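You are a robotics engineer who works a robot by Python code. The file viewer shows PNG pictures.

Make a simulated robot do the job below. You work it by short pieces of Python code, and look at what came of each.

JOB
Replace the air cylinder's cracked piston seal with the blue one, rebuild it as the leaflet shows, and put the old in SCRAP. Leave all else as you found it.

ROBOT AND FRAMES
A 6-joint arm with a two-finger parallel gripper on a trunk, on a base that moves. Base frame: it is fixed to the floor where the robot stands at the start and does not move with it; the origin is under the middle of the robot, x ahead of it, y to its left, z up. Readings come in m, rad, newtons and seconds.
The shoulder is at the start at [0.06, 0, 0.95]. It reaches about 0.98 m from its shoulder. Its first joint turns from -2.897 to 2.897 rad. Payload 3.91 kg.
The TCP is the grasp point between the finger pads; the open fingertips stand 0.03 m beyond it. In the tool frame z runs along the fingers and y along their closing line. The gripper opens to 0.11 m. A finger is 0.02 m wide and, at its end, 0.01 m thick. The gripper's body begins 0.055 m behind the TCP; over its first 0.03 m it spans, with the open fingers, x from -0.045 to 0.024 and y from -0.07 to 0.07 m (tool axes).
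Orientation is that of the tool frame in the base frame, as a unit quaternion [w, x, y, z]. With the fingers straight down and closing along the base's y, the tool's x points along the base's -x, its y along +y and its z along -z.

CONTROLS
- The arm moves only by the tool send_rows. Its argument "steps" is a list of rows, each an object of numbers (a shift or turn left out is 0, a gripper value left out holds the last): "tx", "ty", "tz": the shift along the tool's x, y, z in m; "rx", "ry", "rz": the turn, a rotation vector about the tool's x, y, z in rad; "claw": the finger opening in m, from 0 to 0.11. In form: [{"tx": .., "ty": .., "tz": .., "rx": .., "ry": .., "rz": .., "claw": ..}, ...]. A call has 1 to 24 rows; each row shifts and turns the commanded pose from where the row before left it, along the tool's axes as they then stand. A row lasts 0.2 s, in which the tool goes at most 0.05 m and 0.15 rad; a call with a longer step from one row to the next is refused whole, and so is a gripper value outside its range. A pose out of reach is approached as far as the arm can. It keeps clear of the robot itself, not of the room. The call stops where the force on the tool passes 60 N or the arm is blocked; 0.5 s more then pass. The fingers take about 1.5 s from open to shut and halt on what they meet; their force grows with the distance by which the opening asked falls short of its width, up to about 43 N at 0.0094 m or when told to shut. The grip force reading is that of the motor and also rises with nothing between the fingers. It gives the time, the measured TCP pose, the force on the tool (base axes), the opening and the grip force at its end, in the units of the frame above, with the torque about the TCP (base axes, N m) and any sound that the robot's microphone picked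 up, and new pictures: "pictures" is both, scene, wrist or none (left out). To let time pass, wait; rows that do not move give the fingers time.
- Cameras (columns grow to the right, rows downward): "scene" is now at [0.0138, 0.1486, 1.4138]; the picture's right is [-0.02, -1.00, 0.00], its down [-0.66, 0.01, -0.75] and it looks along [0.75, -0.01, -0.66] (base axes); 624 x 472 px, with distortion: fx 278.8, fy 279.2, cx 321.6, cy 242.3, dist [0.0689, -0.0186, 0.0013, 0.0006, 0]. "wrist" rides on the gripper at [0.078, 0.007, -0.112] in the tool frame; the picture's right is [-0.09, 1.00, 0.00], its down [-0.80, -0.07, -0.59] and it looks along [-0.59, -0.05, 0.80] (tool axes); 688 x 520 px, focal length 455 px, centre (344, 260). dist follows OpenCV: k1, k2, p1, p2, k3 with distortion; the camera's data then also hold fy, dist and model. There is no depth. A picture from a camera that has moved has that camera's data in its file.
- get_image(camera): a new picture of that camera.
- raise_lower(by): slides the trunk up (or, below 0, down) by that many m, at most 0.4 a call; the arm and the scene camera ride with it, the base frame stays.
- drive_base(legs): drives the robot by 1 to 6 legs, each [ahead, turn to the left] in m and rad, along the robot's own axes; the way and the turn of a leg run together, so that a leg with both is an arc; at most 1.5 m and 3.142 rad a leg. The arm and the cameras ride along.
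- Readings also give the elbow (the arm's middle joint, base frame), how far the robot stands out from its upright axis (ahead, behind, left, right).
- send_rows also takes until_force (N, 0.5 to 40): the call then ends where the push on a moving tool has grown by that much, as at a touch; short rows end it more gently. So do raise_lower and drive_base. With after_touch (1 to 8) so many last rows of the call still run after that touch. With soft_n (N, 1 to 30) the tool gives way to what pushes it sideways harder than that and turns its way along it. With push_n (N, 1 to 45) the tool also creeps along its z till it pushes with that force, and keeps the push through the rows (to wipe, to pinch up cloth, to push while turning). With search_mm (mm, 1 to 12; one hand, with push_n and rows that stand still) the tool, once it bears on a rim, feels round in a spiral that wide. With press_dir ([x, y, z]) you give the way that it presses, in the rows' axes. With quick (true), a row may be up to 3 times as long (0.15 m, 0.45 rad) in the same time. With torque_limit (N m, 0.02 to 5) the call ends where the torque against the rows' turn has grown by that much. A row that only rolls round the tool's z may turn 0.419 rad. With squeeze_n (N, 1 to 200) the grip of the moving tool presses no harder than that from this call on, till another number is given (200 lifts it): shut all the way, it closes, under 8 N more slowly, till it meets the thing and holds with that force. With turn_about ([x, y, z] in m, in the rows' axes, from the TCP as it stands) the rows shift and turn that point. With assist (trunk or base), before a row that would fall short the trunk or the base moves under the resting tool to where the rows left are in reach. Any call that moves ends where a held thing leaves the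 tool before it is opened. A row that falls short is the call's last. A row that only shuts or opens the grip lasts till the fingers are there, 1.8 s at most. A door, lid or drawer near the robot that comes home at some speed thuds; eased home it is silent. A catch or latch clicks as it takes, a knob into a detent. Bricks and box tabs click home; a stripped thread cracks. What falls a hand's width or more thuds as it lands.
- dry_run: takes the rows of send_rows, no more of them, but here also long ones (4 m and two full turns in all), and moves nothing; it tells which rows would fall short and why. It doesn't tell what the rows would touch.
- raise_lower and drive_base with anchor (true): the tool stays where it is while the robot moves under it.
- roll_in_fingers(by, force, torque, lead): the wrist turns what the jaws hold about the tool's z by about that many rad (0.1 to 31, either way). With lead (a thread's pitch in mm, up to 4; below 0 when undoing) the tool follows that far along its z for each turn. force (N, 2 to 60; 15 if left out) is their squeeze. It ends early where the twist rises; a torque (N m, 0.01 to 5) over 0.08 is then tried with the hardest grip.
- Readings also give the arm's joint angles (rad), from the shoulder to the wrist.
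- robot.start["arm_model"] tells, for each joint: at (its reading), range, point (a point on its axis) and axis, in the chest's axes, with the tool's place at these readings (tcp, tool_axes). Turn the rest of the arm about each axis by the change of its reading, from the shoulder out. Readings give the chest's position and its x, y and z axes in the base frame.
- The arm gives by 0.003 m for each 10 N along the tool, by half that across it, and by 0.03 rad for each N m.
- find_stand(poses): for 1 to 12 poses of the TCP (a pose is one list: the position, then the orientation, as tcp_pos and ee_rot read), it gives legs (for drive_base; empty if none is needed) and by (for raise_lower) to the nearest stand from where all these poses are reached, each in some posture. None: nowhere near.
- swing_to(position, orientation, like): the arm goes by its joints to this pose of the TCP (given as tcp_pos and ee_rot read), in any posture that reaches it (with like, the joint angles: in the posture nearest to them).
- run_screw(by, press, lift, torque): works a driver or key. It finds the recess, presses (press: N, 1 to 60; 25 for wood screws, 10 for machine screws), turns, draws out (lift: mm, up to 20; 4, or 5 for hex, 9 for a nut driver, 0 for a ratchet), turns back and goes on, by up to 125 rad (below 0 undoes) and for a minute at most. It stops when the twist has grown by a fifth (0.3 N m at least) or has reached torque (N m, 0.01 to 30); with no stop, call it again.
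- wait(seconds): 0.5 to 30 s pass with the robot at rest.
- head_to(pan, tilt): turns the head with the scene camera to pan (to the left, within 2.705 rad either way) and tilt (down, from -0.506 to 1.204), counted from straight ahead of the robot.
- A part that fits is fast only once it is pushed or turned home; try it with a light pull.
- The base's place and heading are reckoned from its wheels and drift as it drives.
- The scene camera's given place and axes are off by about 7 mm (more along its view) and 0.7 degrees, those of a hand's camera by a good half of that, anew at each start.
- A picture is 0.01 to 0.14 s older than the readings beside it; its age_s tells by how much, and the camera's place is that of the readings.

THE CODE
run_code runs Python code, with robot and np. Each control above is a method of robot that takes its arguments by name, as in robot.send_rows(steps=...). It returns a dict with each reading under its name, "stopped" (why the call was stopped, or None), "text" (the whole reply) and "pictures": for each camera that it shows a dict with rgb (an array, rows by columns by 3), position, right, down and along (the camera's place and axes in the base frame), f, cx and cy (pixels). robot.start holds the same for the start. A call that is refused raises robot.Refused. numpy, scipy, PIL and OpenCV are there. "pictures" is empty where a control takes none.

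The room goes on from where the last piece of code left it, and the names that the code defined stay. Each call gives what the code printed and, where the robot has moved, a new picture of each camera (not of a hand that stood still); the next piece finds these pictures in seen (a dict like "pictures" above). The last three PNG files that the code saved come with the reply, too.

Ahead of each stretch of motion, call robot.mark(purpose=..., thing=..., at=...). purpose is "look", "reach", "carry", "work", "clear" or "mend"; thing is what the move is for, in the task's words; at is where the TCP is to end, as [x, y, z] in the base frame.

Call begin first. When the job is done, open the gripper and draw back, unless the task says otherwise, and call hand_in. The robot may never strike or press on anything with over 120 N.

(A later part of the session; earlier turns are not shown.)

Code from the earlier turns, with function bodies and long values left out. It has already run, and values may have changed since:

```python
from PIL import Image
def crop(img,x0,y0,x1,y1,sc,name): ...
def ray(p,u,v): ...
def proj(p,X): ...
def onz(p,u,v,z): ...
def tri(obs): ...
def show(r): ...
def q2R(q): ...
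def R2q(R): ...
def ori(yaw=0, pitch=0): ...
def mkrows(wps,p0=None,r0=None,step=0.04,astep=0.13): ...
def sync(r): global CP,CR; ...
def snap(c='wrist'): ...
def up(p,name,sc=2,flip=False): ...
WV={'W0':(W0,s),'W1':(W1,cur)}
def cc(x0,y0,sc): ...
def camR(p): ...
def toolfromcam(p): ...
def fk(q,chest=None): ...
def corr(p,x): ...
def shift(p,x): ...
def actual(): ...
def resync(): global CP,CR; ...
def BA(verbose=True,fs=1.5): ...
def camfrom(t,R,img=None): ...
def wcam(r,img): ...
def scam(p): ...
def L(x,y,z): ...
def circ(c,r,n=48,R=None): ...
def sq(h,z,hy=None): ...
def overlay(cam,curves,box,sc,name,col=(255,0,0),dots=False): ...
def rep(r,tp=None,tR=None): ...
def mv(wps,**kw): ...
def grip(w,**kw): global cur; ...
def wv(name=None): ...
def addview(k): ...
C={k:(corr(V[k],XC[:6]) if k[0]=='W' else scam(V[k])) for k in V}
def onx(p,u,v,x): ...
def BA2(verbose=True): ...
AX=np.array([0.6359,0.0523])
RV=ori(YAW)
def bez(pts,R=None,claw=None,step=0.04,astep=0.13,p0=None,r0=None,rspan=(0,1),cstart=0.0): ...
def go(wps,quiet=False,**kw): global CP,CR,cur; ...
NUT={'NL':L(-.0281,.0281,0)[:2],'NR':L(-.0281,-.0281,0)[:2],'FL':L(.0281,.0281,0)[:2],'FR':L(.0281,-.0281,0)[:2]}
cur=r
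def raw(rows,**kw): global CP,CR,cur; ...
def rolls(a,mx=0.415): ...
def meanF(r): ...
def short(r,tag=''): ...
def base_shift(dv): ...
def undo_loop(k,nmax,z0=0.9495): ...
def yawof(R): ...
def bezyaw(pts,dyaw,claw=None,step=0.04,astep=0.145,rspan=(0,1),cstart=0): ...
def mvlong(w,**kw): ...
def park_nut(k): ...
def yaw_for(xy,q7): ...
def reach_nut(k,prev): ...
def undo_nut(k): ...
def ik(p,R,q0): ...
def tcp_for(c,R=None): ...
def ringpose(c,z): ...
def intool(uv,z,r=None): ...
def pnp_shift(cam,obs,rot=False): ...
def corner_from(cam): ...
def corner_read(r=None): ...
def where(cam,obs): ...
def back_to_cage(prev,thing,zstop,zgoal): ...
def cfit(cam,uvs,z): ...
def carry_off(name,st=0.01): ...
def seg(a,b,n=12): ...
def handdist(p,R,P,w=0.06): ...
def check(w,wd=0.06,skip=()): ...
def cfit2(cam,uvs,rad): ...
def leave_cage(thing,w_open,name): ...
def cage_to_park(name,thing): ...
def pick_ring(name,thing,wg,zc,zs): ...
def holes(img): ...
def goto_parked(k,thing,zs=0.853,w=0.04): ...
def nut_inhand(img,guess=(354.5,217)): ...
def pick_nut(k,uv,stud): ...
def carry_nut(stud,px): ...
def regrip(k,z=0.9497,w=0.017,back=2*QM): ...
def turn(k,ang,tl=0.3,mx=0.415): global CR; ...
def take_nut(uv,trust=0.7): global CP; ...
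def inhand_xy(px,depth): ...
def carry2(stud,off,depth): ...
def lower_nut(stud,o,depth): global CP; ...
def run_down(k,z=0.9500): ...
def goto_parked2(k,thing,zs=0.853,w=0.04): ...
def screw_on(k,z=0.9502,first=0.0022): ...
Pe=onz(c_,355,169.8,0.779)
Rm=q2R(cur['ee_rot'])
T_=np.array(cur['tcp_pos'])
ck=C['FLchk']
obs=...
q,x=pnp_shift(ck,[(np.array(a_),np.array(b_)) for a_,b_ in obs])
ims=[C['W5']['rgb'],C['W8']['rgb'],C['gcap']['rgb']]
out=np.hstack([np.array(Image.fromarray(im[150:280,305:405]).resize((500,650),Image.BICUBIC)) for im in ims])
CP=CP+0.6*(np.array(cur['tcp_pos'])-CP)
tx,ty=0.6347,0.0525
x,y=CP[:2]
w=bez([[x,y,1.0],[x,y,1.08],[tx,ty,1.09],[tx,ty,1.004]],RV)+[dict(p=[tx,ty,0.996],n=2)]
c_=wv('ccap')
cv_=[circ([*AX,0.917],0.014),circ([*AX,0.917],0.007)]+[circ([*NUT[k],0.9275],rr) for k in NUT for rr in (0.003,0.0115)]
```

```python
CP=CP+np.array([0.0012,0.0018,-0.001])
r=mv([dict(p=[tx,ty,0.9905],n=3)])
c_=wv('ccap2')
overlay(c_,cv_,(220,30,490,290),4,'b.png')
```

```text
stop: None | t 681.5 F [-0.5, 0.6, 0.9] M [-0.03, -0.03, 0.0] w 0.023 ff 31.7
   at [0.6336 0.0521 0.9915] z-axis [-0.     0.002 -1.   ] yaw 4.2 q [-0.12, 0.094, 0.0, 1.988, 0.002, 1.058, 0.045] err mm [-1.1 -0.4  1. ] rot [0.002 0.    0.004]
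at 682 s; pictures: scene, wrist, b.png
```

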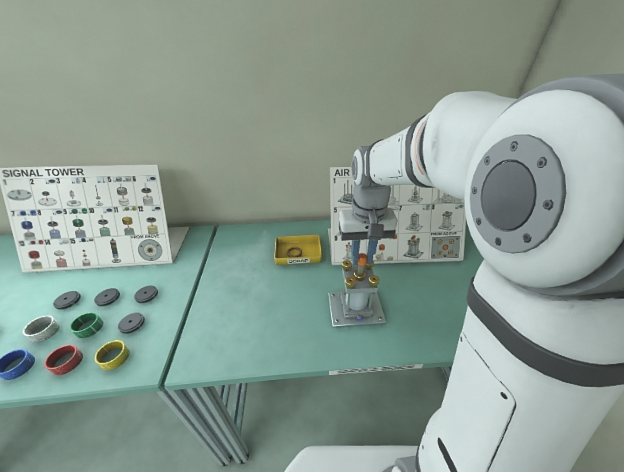

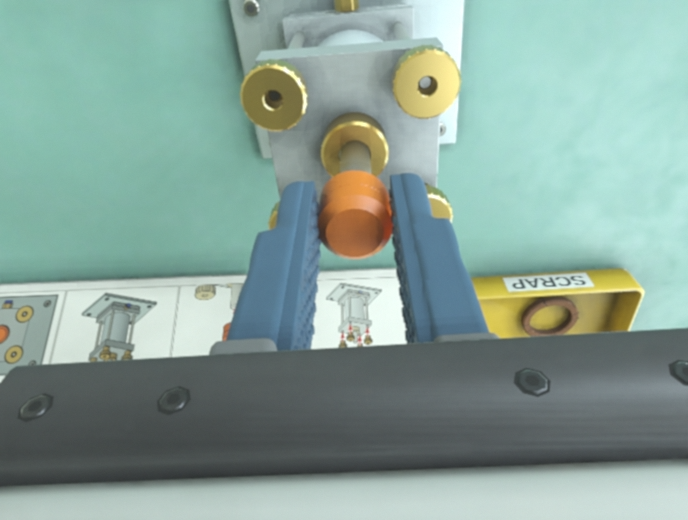

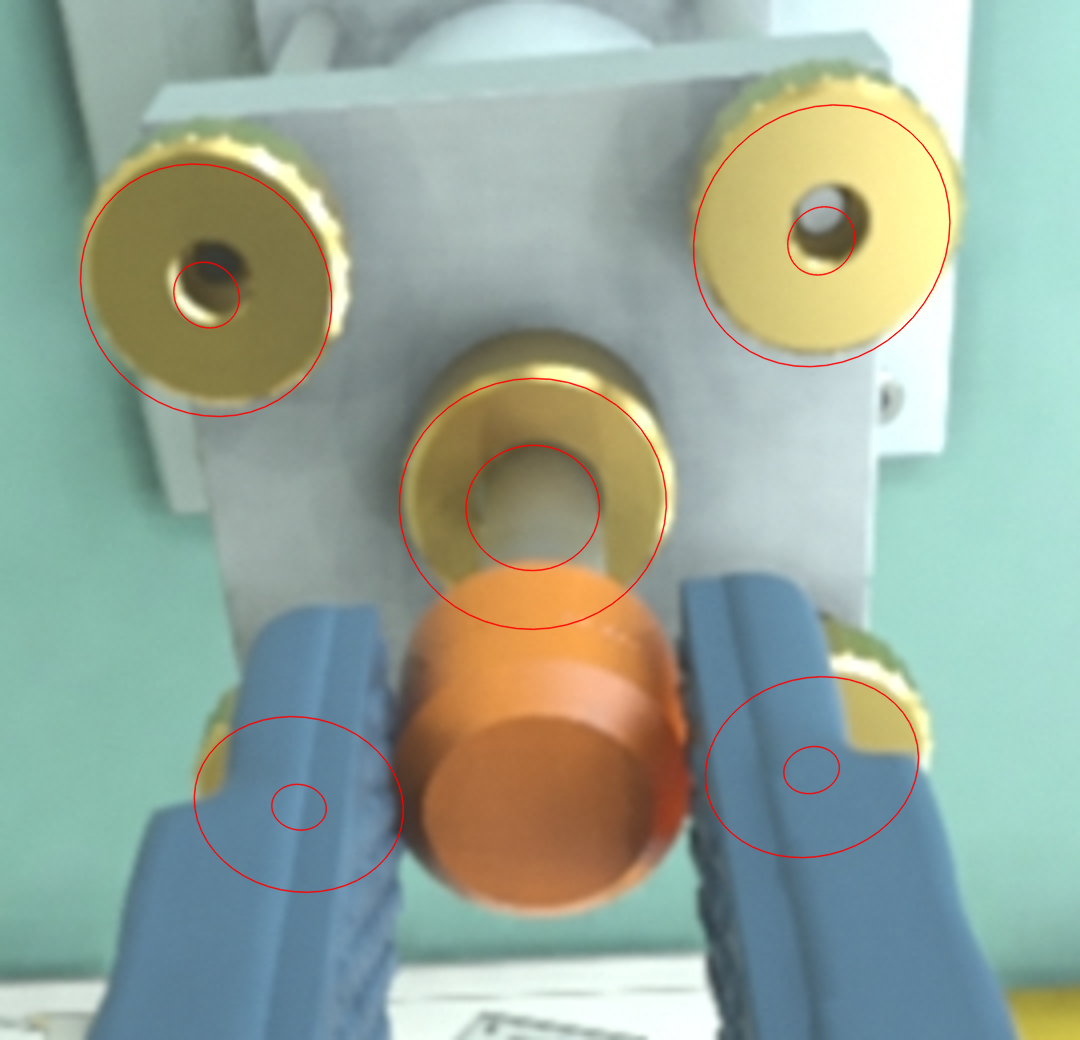

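```python
obs=[([*NUT['NR'],0.9275],(220+209/4,30+280/4)),([*NUT['NL'],0.9275],(220+830/4,30+225/4)),([*AX,0.917],(220+540/4,30+490/4))]
q,x=pnp_shift(c_,[(np.array(a_),np.array(b_)) for a_,b_ in obs])
true=np.array(cur['tcp_pos'])+x[:3]+np.cross(x[3:],np.array(cur['tcp_pos'])-c_['position']);print(true)
dv=np.clip(0.8*(np.array([tx,ty])-true[:2]),-0.001,0.001);print(dv)
x_,y_=CP[0]+dv[0],CP[1]+dv[1]
r=mv([dict(p=[x_,y_,0.9885],n=1),dict(p=[x_,y_,0.9740],step=0.0015)],until_force=10)
c_=wv('cap3');overlay(c_,cv_,(220,30,490,290),4,'b.png')
```

```text
shift mm [ 1.3 -0.5  0.1 -0.2 -1.2 -0.4] res [ 0.6 -0.5 -0.2 -0.5 -0.4  1.2]
[0.6351 0.0515 0.9917]
[-0.0003  0.0008]
stop: stopped in row 11: the force on the tool changed by as much as was asked; the commanded pose now lies on the row's line, as far along as the tool got | t 684.2 F [0.2, -0.5, 1.2] M [0.01, -0.06, -0.01] w 0.023 ff 31.3
   at [0.6342 0.0515 0.9807] z-axis [ 0.002  0.002 -1.   ] yaw 4.5 q [-0.124, 0.103, 0.0, 2.007, 0.002, 1.03, 0.047] err mm [-0.2 -1.8  6.7] rot [ 0.002 -0.002  0.008]
at 684 s; pictures: scene, wrist, b.png
```

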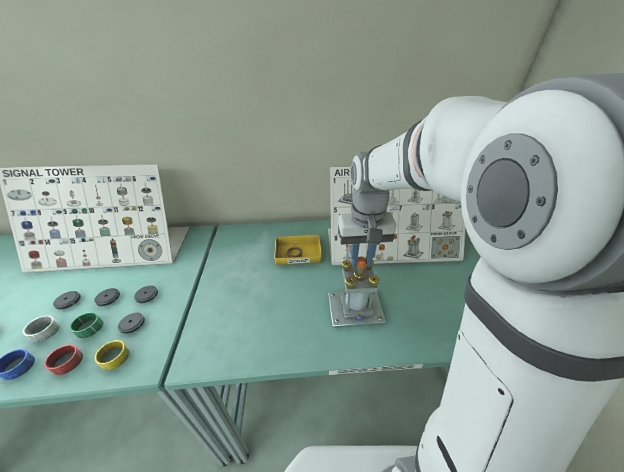

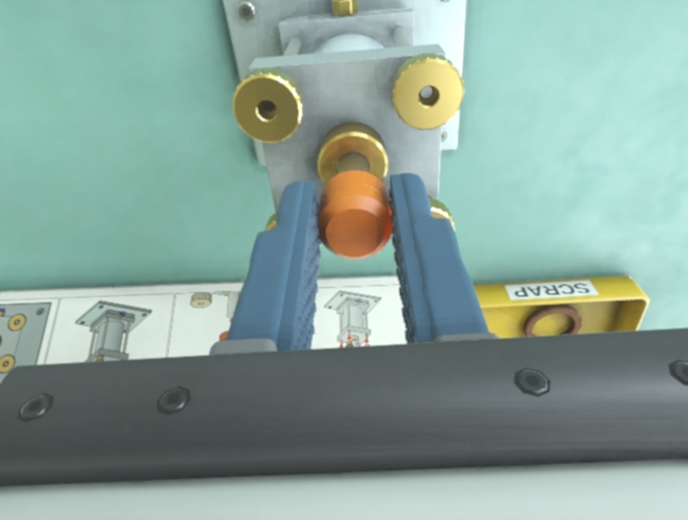

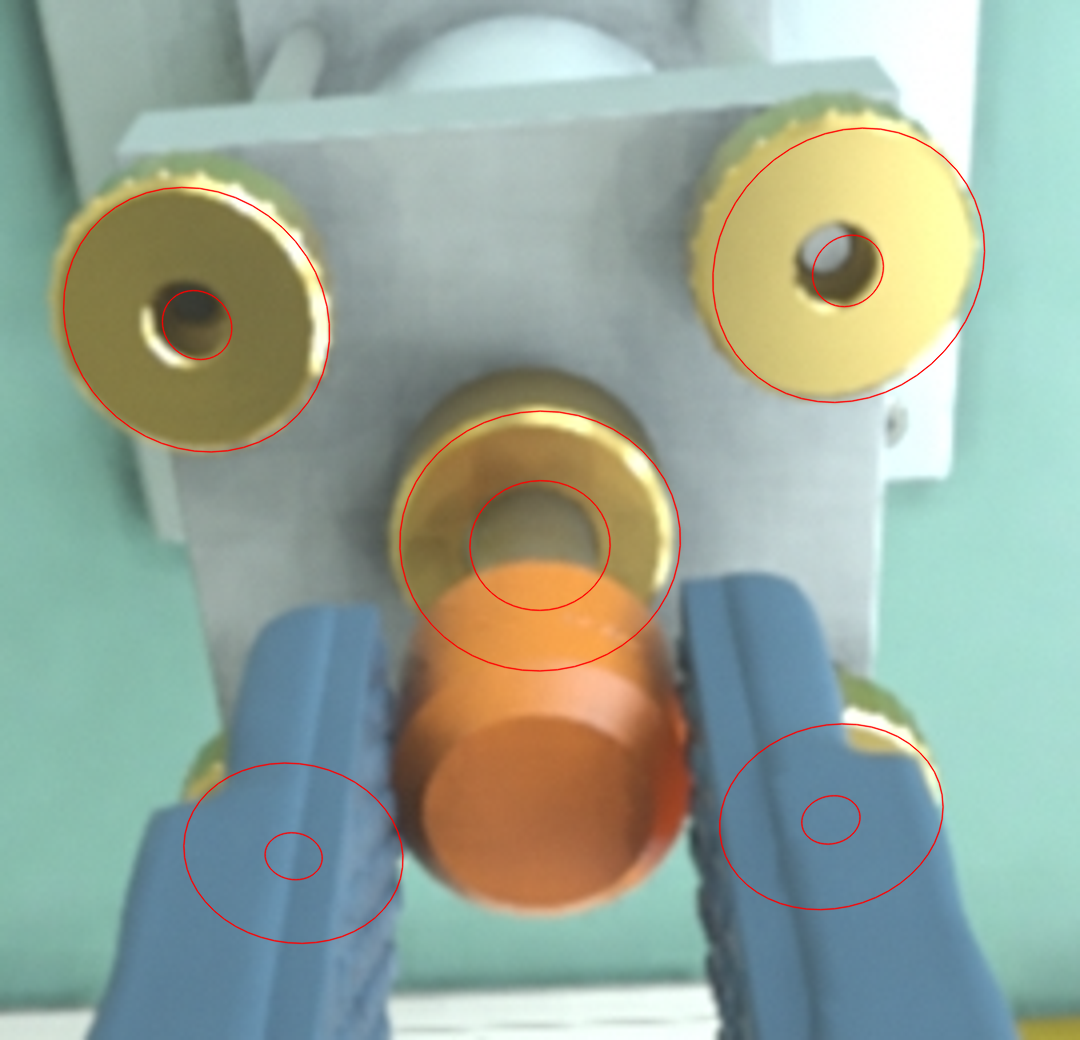

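```python
robot.mark(purpose='work',thing='orange cap',at=[tx,ty,0.9775])
r=mv([dict(p=[CP[0],CP[1]-0.0003,0.968],step=0.0012)],until_force=28)
print(r['text'])
c_=wv('cap4');overlay(c_,cv_,(220,30,490,290),4,'b.png')
```

```text
stop: None | t 686.7 F [1.6, -1.0, 20.8] M [-0.01, -0.07, -0.02] w 0.023 ff 31.8
   at [0.6335 0.0523 0.9767] z-axis [ 0.01   0.002 -1.   ] yaw 4.5 q [-0.124, 0.106, 0.0, 2.018, 0.0, 1.007, 0.049] err mm [-0.9 -0.7  8.7] rot [ 0.002 -0.01   0.008]
   > heard: snap
time: 686.7
tcp_pos: [0.6335, 0.0523, 0.9767]
ee_rot: [0.005, -0.039, 0.999, 0.001]
ft_force: [1.6, -1.0, 20.8]
moment: [-0.01, -0.07, -0.02]
width: 0.023
finger_force: 31.8
joint angles: [-0.124, 0.106, 0.0, 2.018, 0.0, 1.007, 0.049]
elbow: [0.3022, 0.0074, 1.3448]
joints allow a turn about the tool's z of: [2.967, -2.967]
trunk travel left (down, up): [-0.375, 0.235]
robot x, y, heading: [0.1612, -0.0024, 0.002]
stands out: [0.518, 0.26, 0.263, 0.263]
chest position: [0.1612, -0.0005, 0.9503]
chest axes: [[1.0, 0.001, 0.001], [-0.001, 1.0, 0.0001], [-0.001, -0.0001, 1.0]]
head pan, tilt: [-0.016, 0.721]
heard: snap
at 687 s; pictures: scene, wrist, b.png
```

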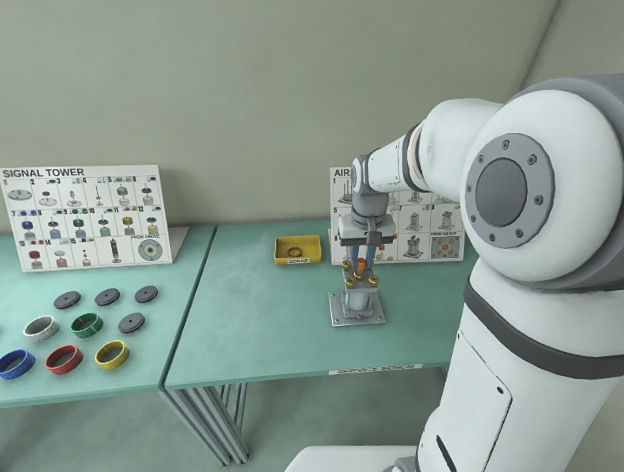

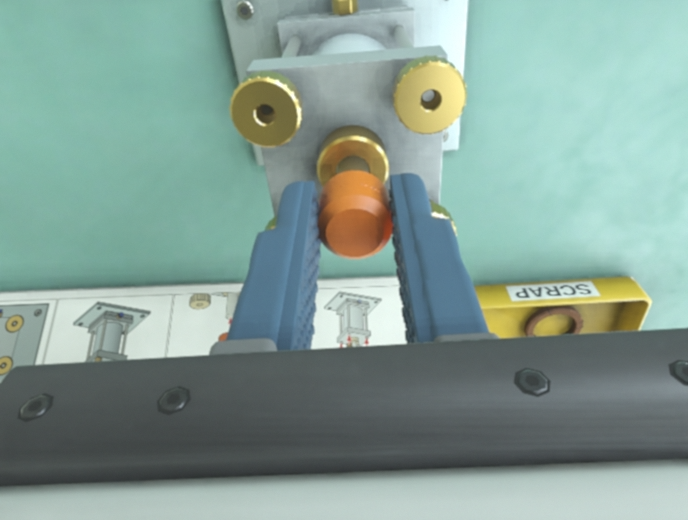

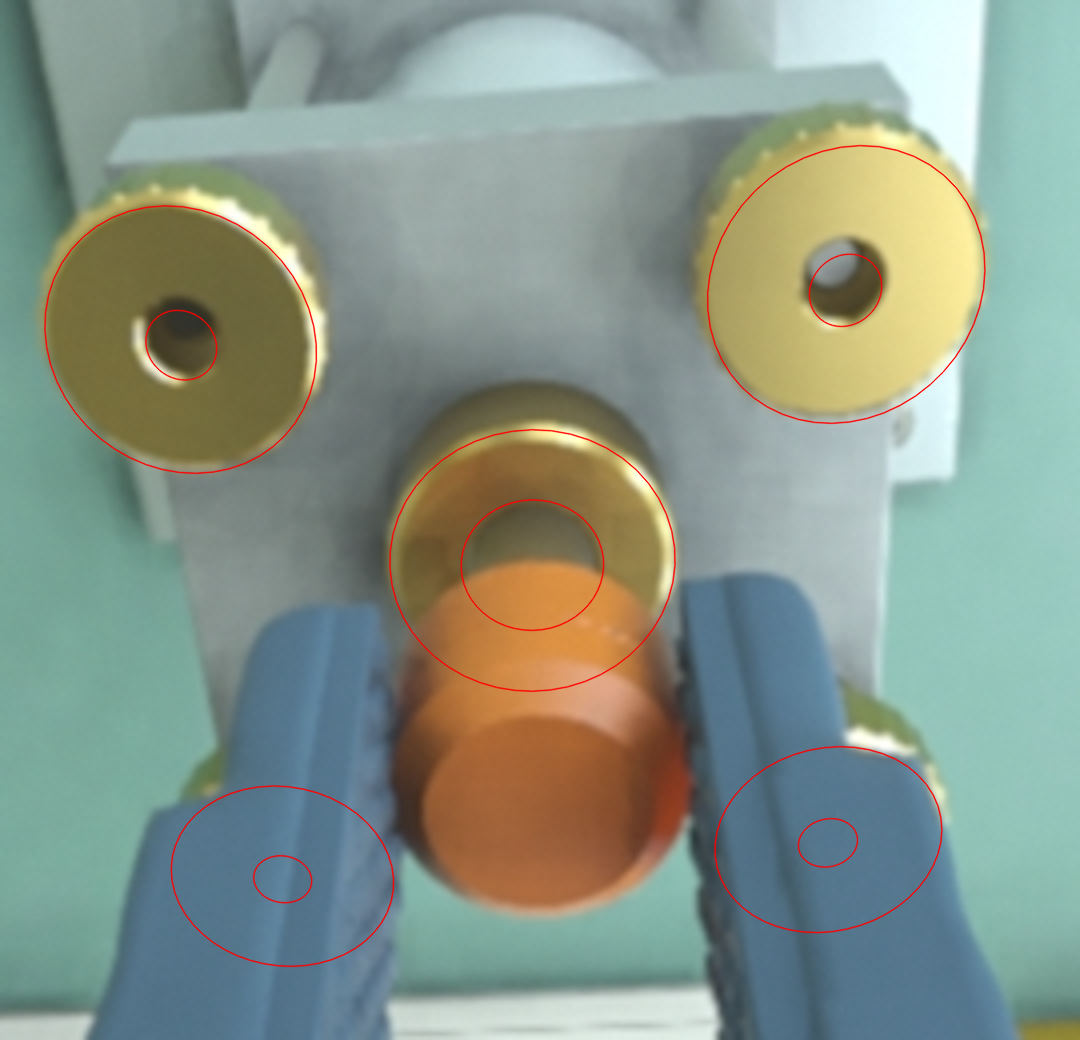

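```python
x_,y_=CP[:2]
r=mv([dict(p=[x_,y_,0.9775],n=2),dict(p=[x_,y_,0.985],n=3),dict(p=[x_,y_,0.985],n=3)])
Fp=meanF(r);print('pull',Fp)
if Fp[2]<-2.0:
    r=mv([dict(p=[x_,y_,0.974],step=0.002)],until_force=8)
c_=wv('cap5')
```

```text
stop: None | t 688.4 F [0.3, -0.1, -2.6] M [0.02, 0.01, 0.0] w 0.023 ff 30.9
   at [0.6353 0.0522 0.9826] z-axis [-0.002  0.002 -1.   ] yaw 4.5 q [-0.124, 0.101, 0.0, 2.002, 0.002, 1.038, 0.047] err mm [ 0.9 -0.8 -2.4] rot [0.002 0.002 0.008]
   > mean force: [0.3, -0.11, -2.96]
pull [ 0.3  -0.11 -2.96]
stop: None | t 689.8 F [1.9, 0.5, 7.1] M [-0.01, -0.01, 0.0] w 0.023 ff 31.6
   at [0.6344 0.0527 0.9774] z-axis [ 0.004  0.002 -1.   ] yaw 4.5 q [-0.122, 0.106, 0.0, 2.014, 0.002, 1.016, 0.047] err mm [-0.  -0.3  3.4] rot [ 0.002 -0.004  0.008]
at 690 s; pictures: scene, wrist
```

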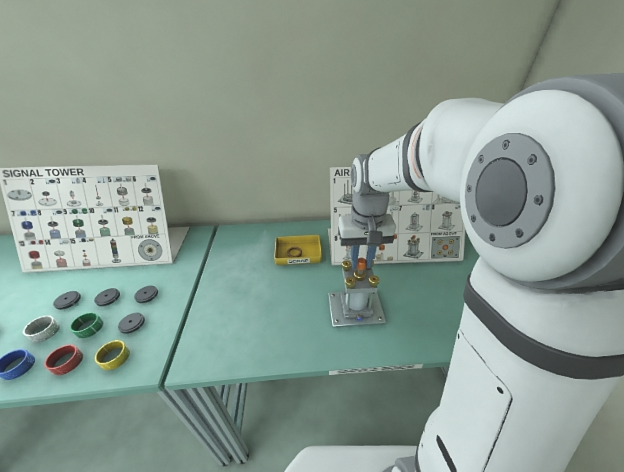

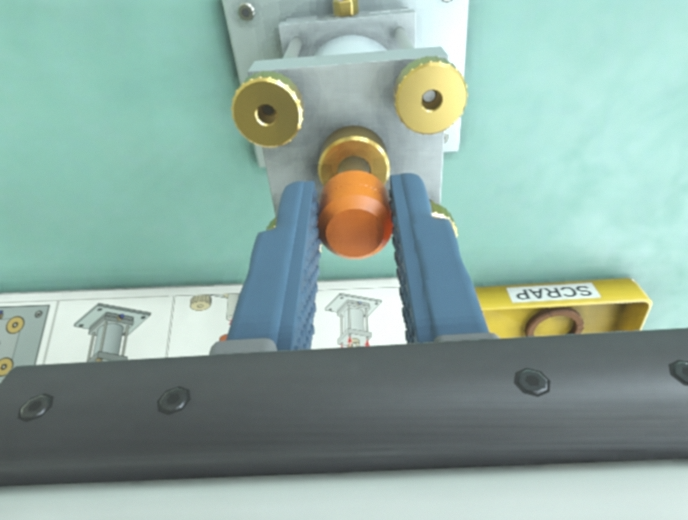

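```python
end=[0.54,-0.02,1.09]
robot.mark(purpose='clear',thing='orange cap',at=end)
r=mv([dict(p=[x_,y_,0.9768],n=1),dict(p=[x_,y_,0.9768],n=1,claw=0.05)])
w=[dict(p=[x_,y_,1.005],n=2)]+bez([[x_,y_,1.08],[0.60,0.02,1.09],end],RV,p0=[x_,y_,1.005],r0=RV,claw=0.08,cstart=0.3)
r=mv(w)
c_=wv('final');s_=snap('scene')
crop(s_['rgb'],240,200,440,370,5,'a.png')
Image.fromarray(c_['rgb']).resize((1376,1040),Image.BICUBIC).save('b.png')
```

```text
stop: None | t 690.7 F [0.6, 0.2, 0.0] M [0.02, -0.01, 0.01] w 0.05 ff 0.0
   at [0.6336 0.0514 0.9771] z-axis [ 0.002  0.002 -1.   ] yaw 4.5 q [-0.122, 0.105, 0.0, 2.018, 0.002, 1.016, 0.047] err mm [-0.8 -1.6  0.3] rot [ 0.002 -0.002  0.008]
stop: None | t 692.6 F [0.3, 0.3, 0.1] M [0.01, 0.01, -0.02] w 0.0801 ff 0.2
   at [ 0.5404 -0.0206  1.0913] z-axis [ 0.004  0.004 -1.   ] yaw 4.5 q [0.073, -0.222, 0.0, 2.035, 0.005, 1.321, -0.15] err mm [ 0.4 -0.6  1.3] rot [ 0.004 -0.004  0.008]
at 693 s; pictures: scene, wrist, a.png, b.png
```

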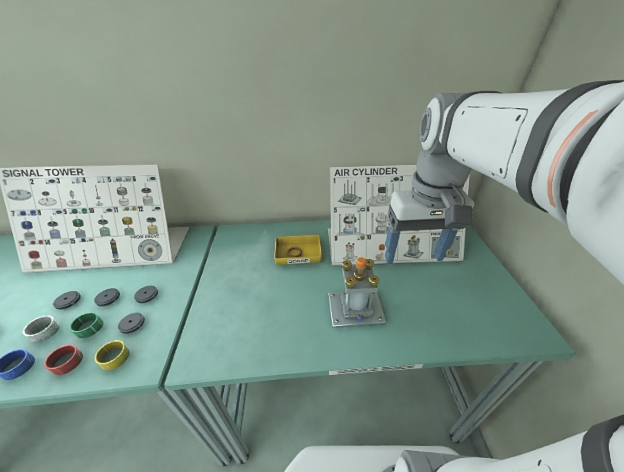

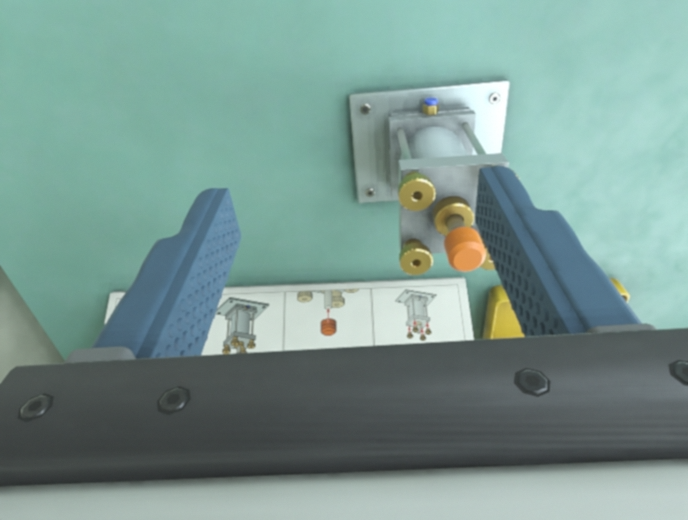

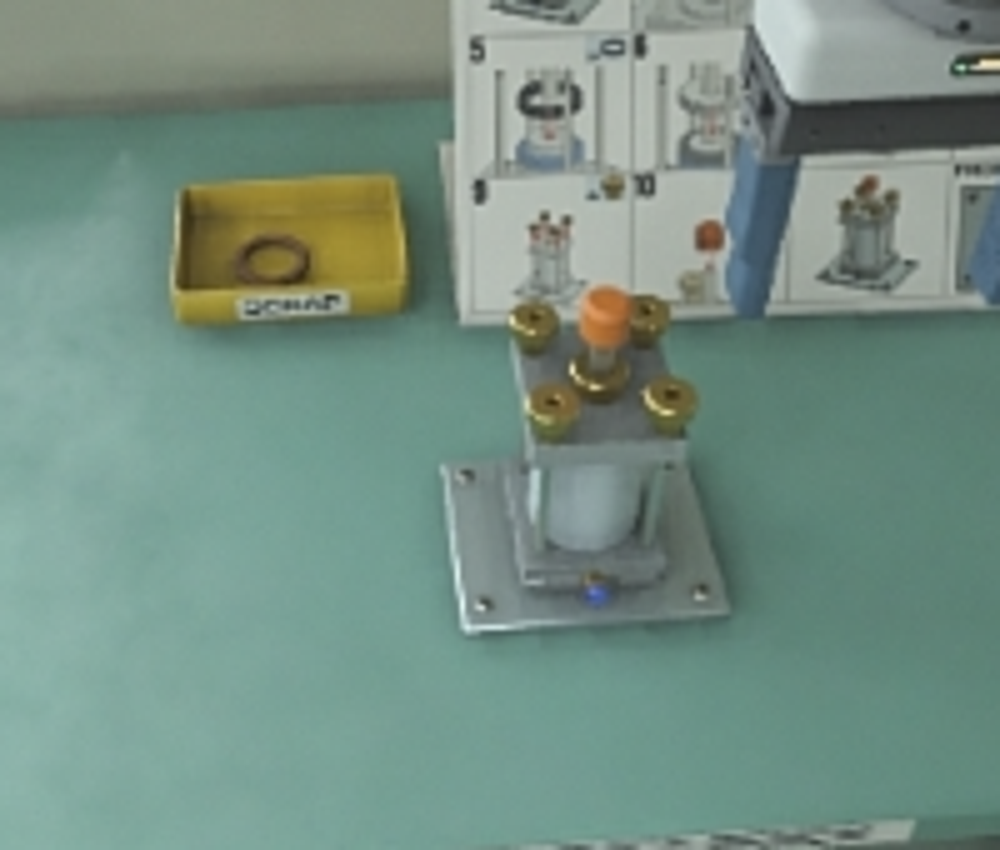

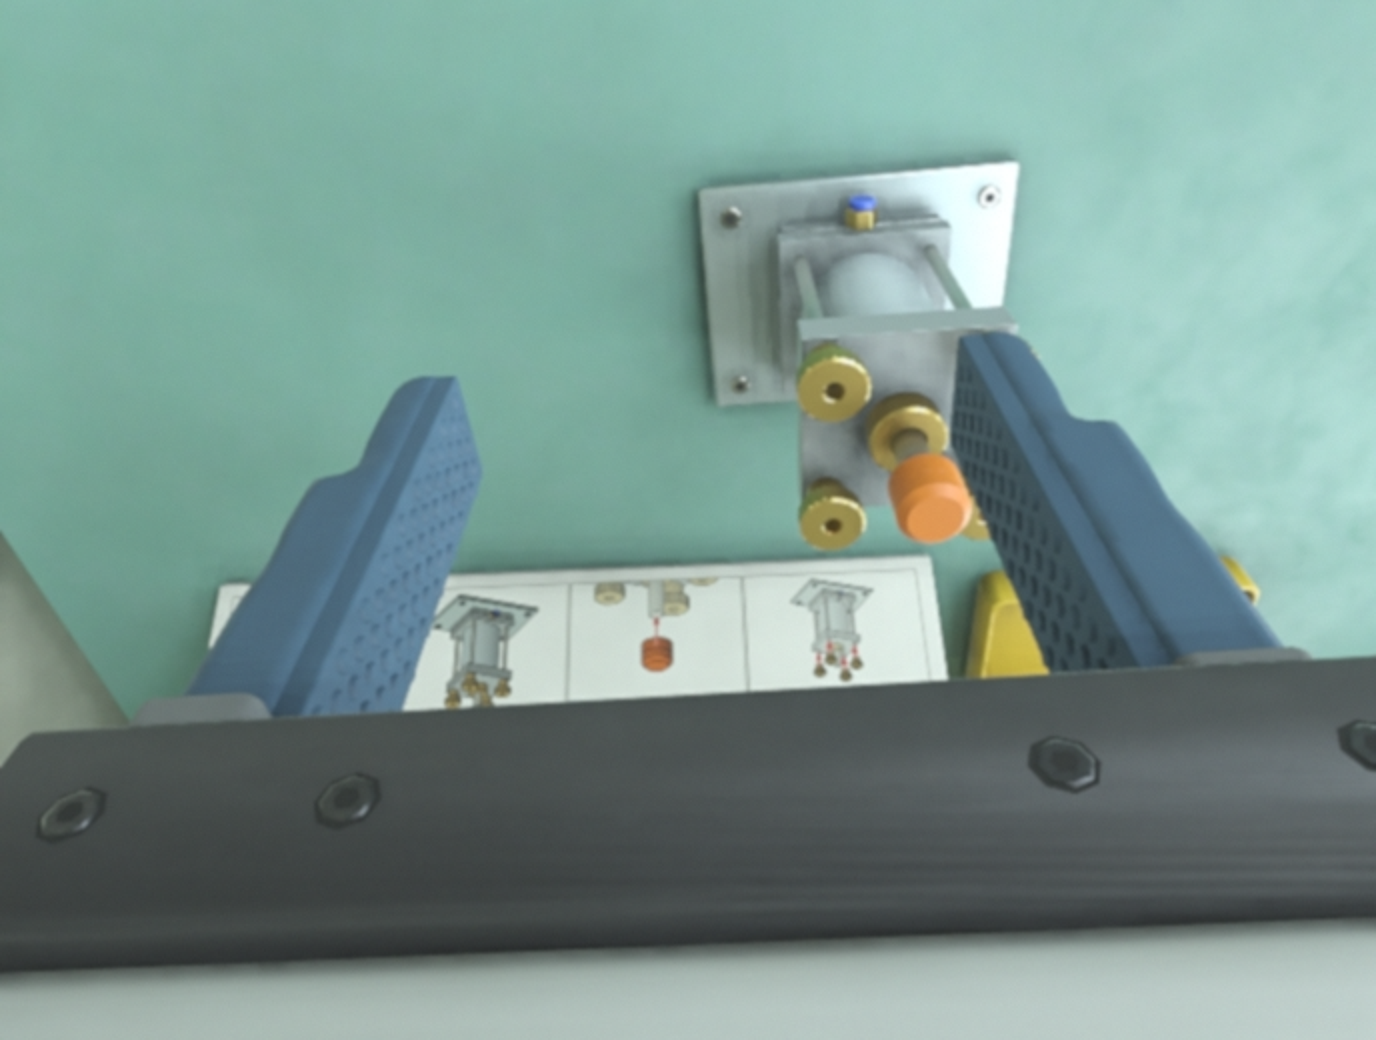

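```python
Image.fromarray(np.vstack([np.array(Image.fromarray(im[140:420]).resize((1248,560),Image.BICUBIC)) for im in (C['S2']['rgb'],s_['rgb'])])).save('a.png')
print(WV['W5'][1]['tcp_pos'])
```

```text
[0.6361, 0.0527, 0.9775]
at 693 s; pictures: a.png
```

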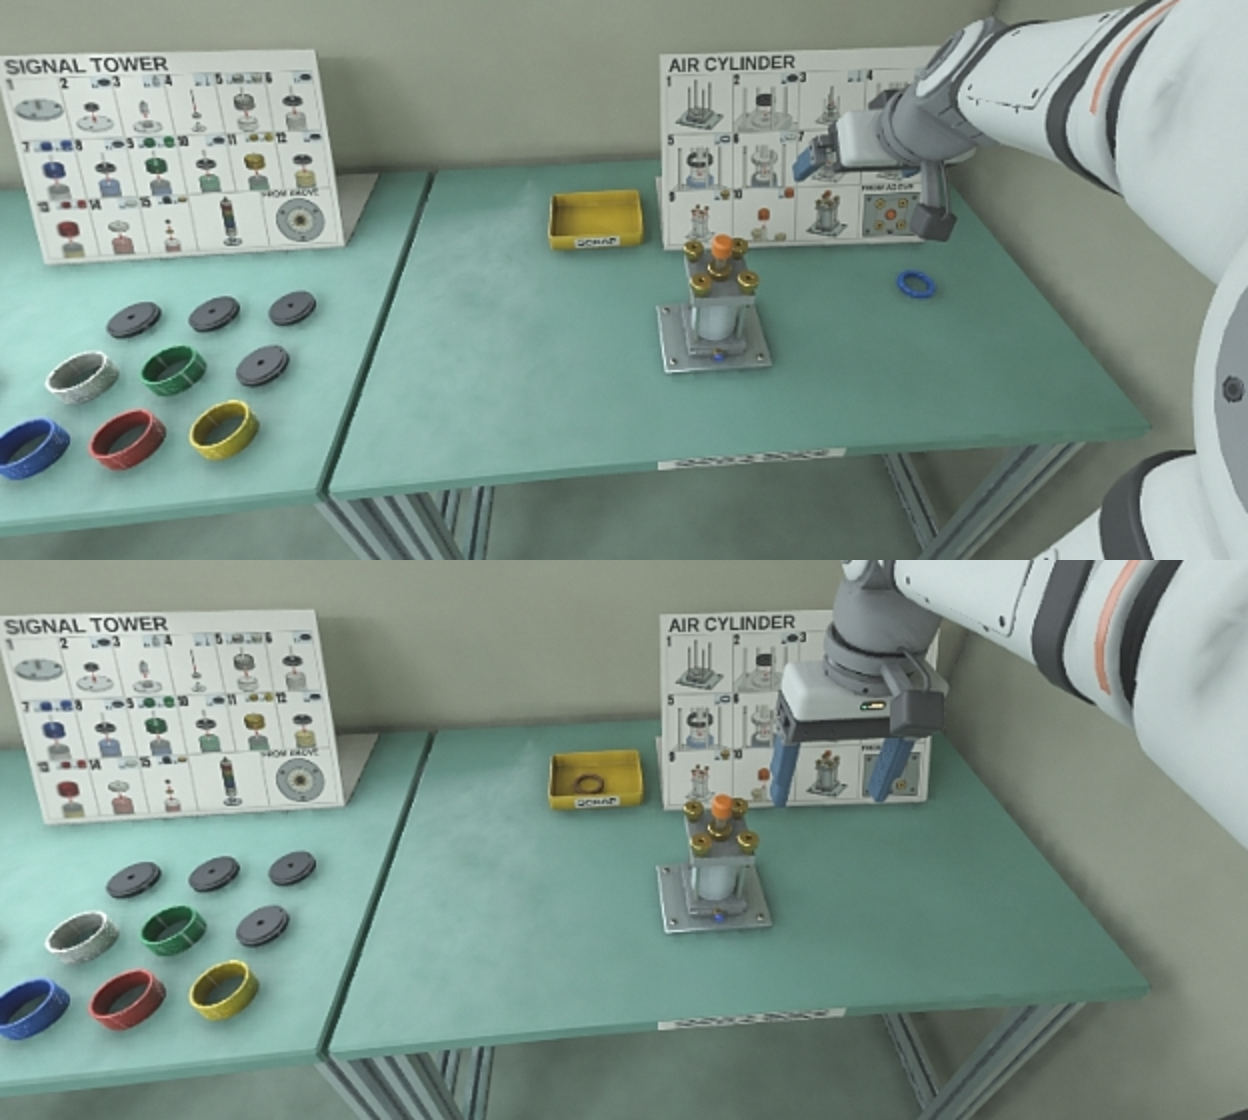

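Request:
hand_in()

```text
Handed in.
```

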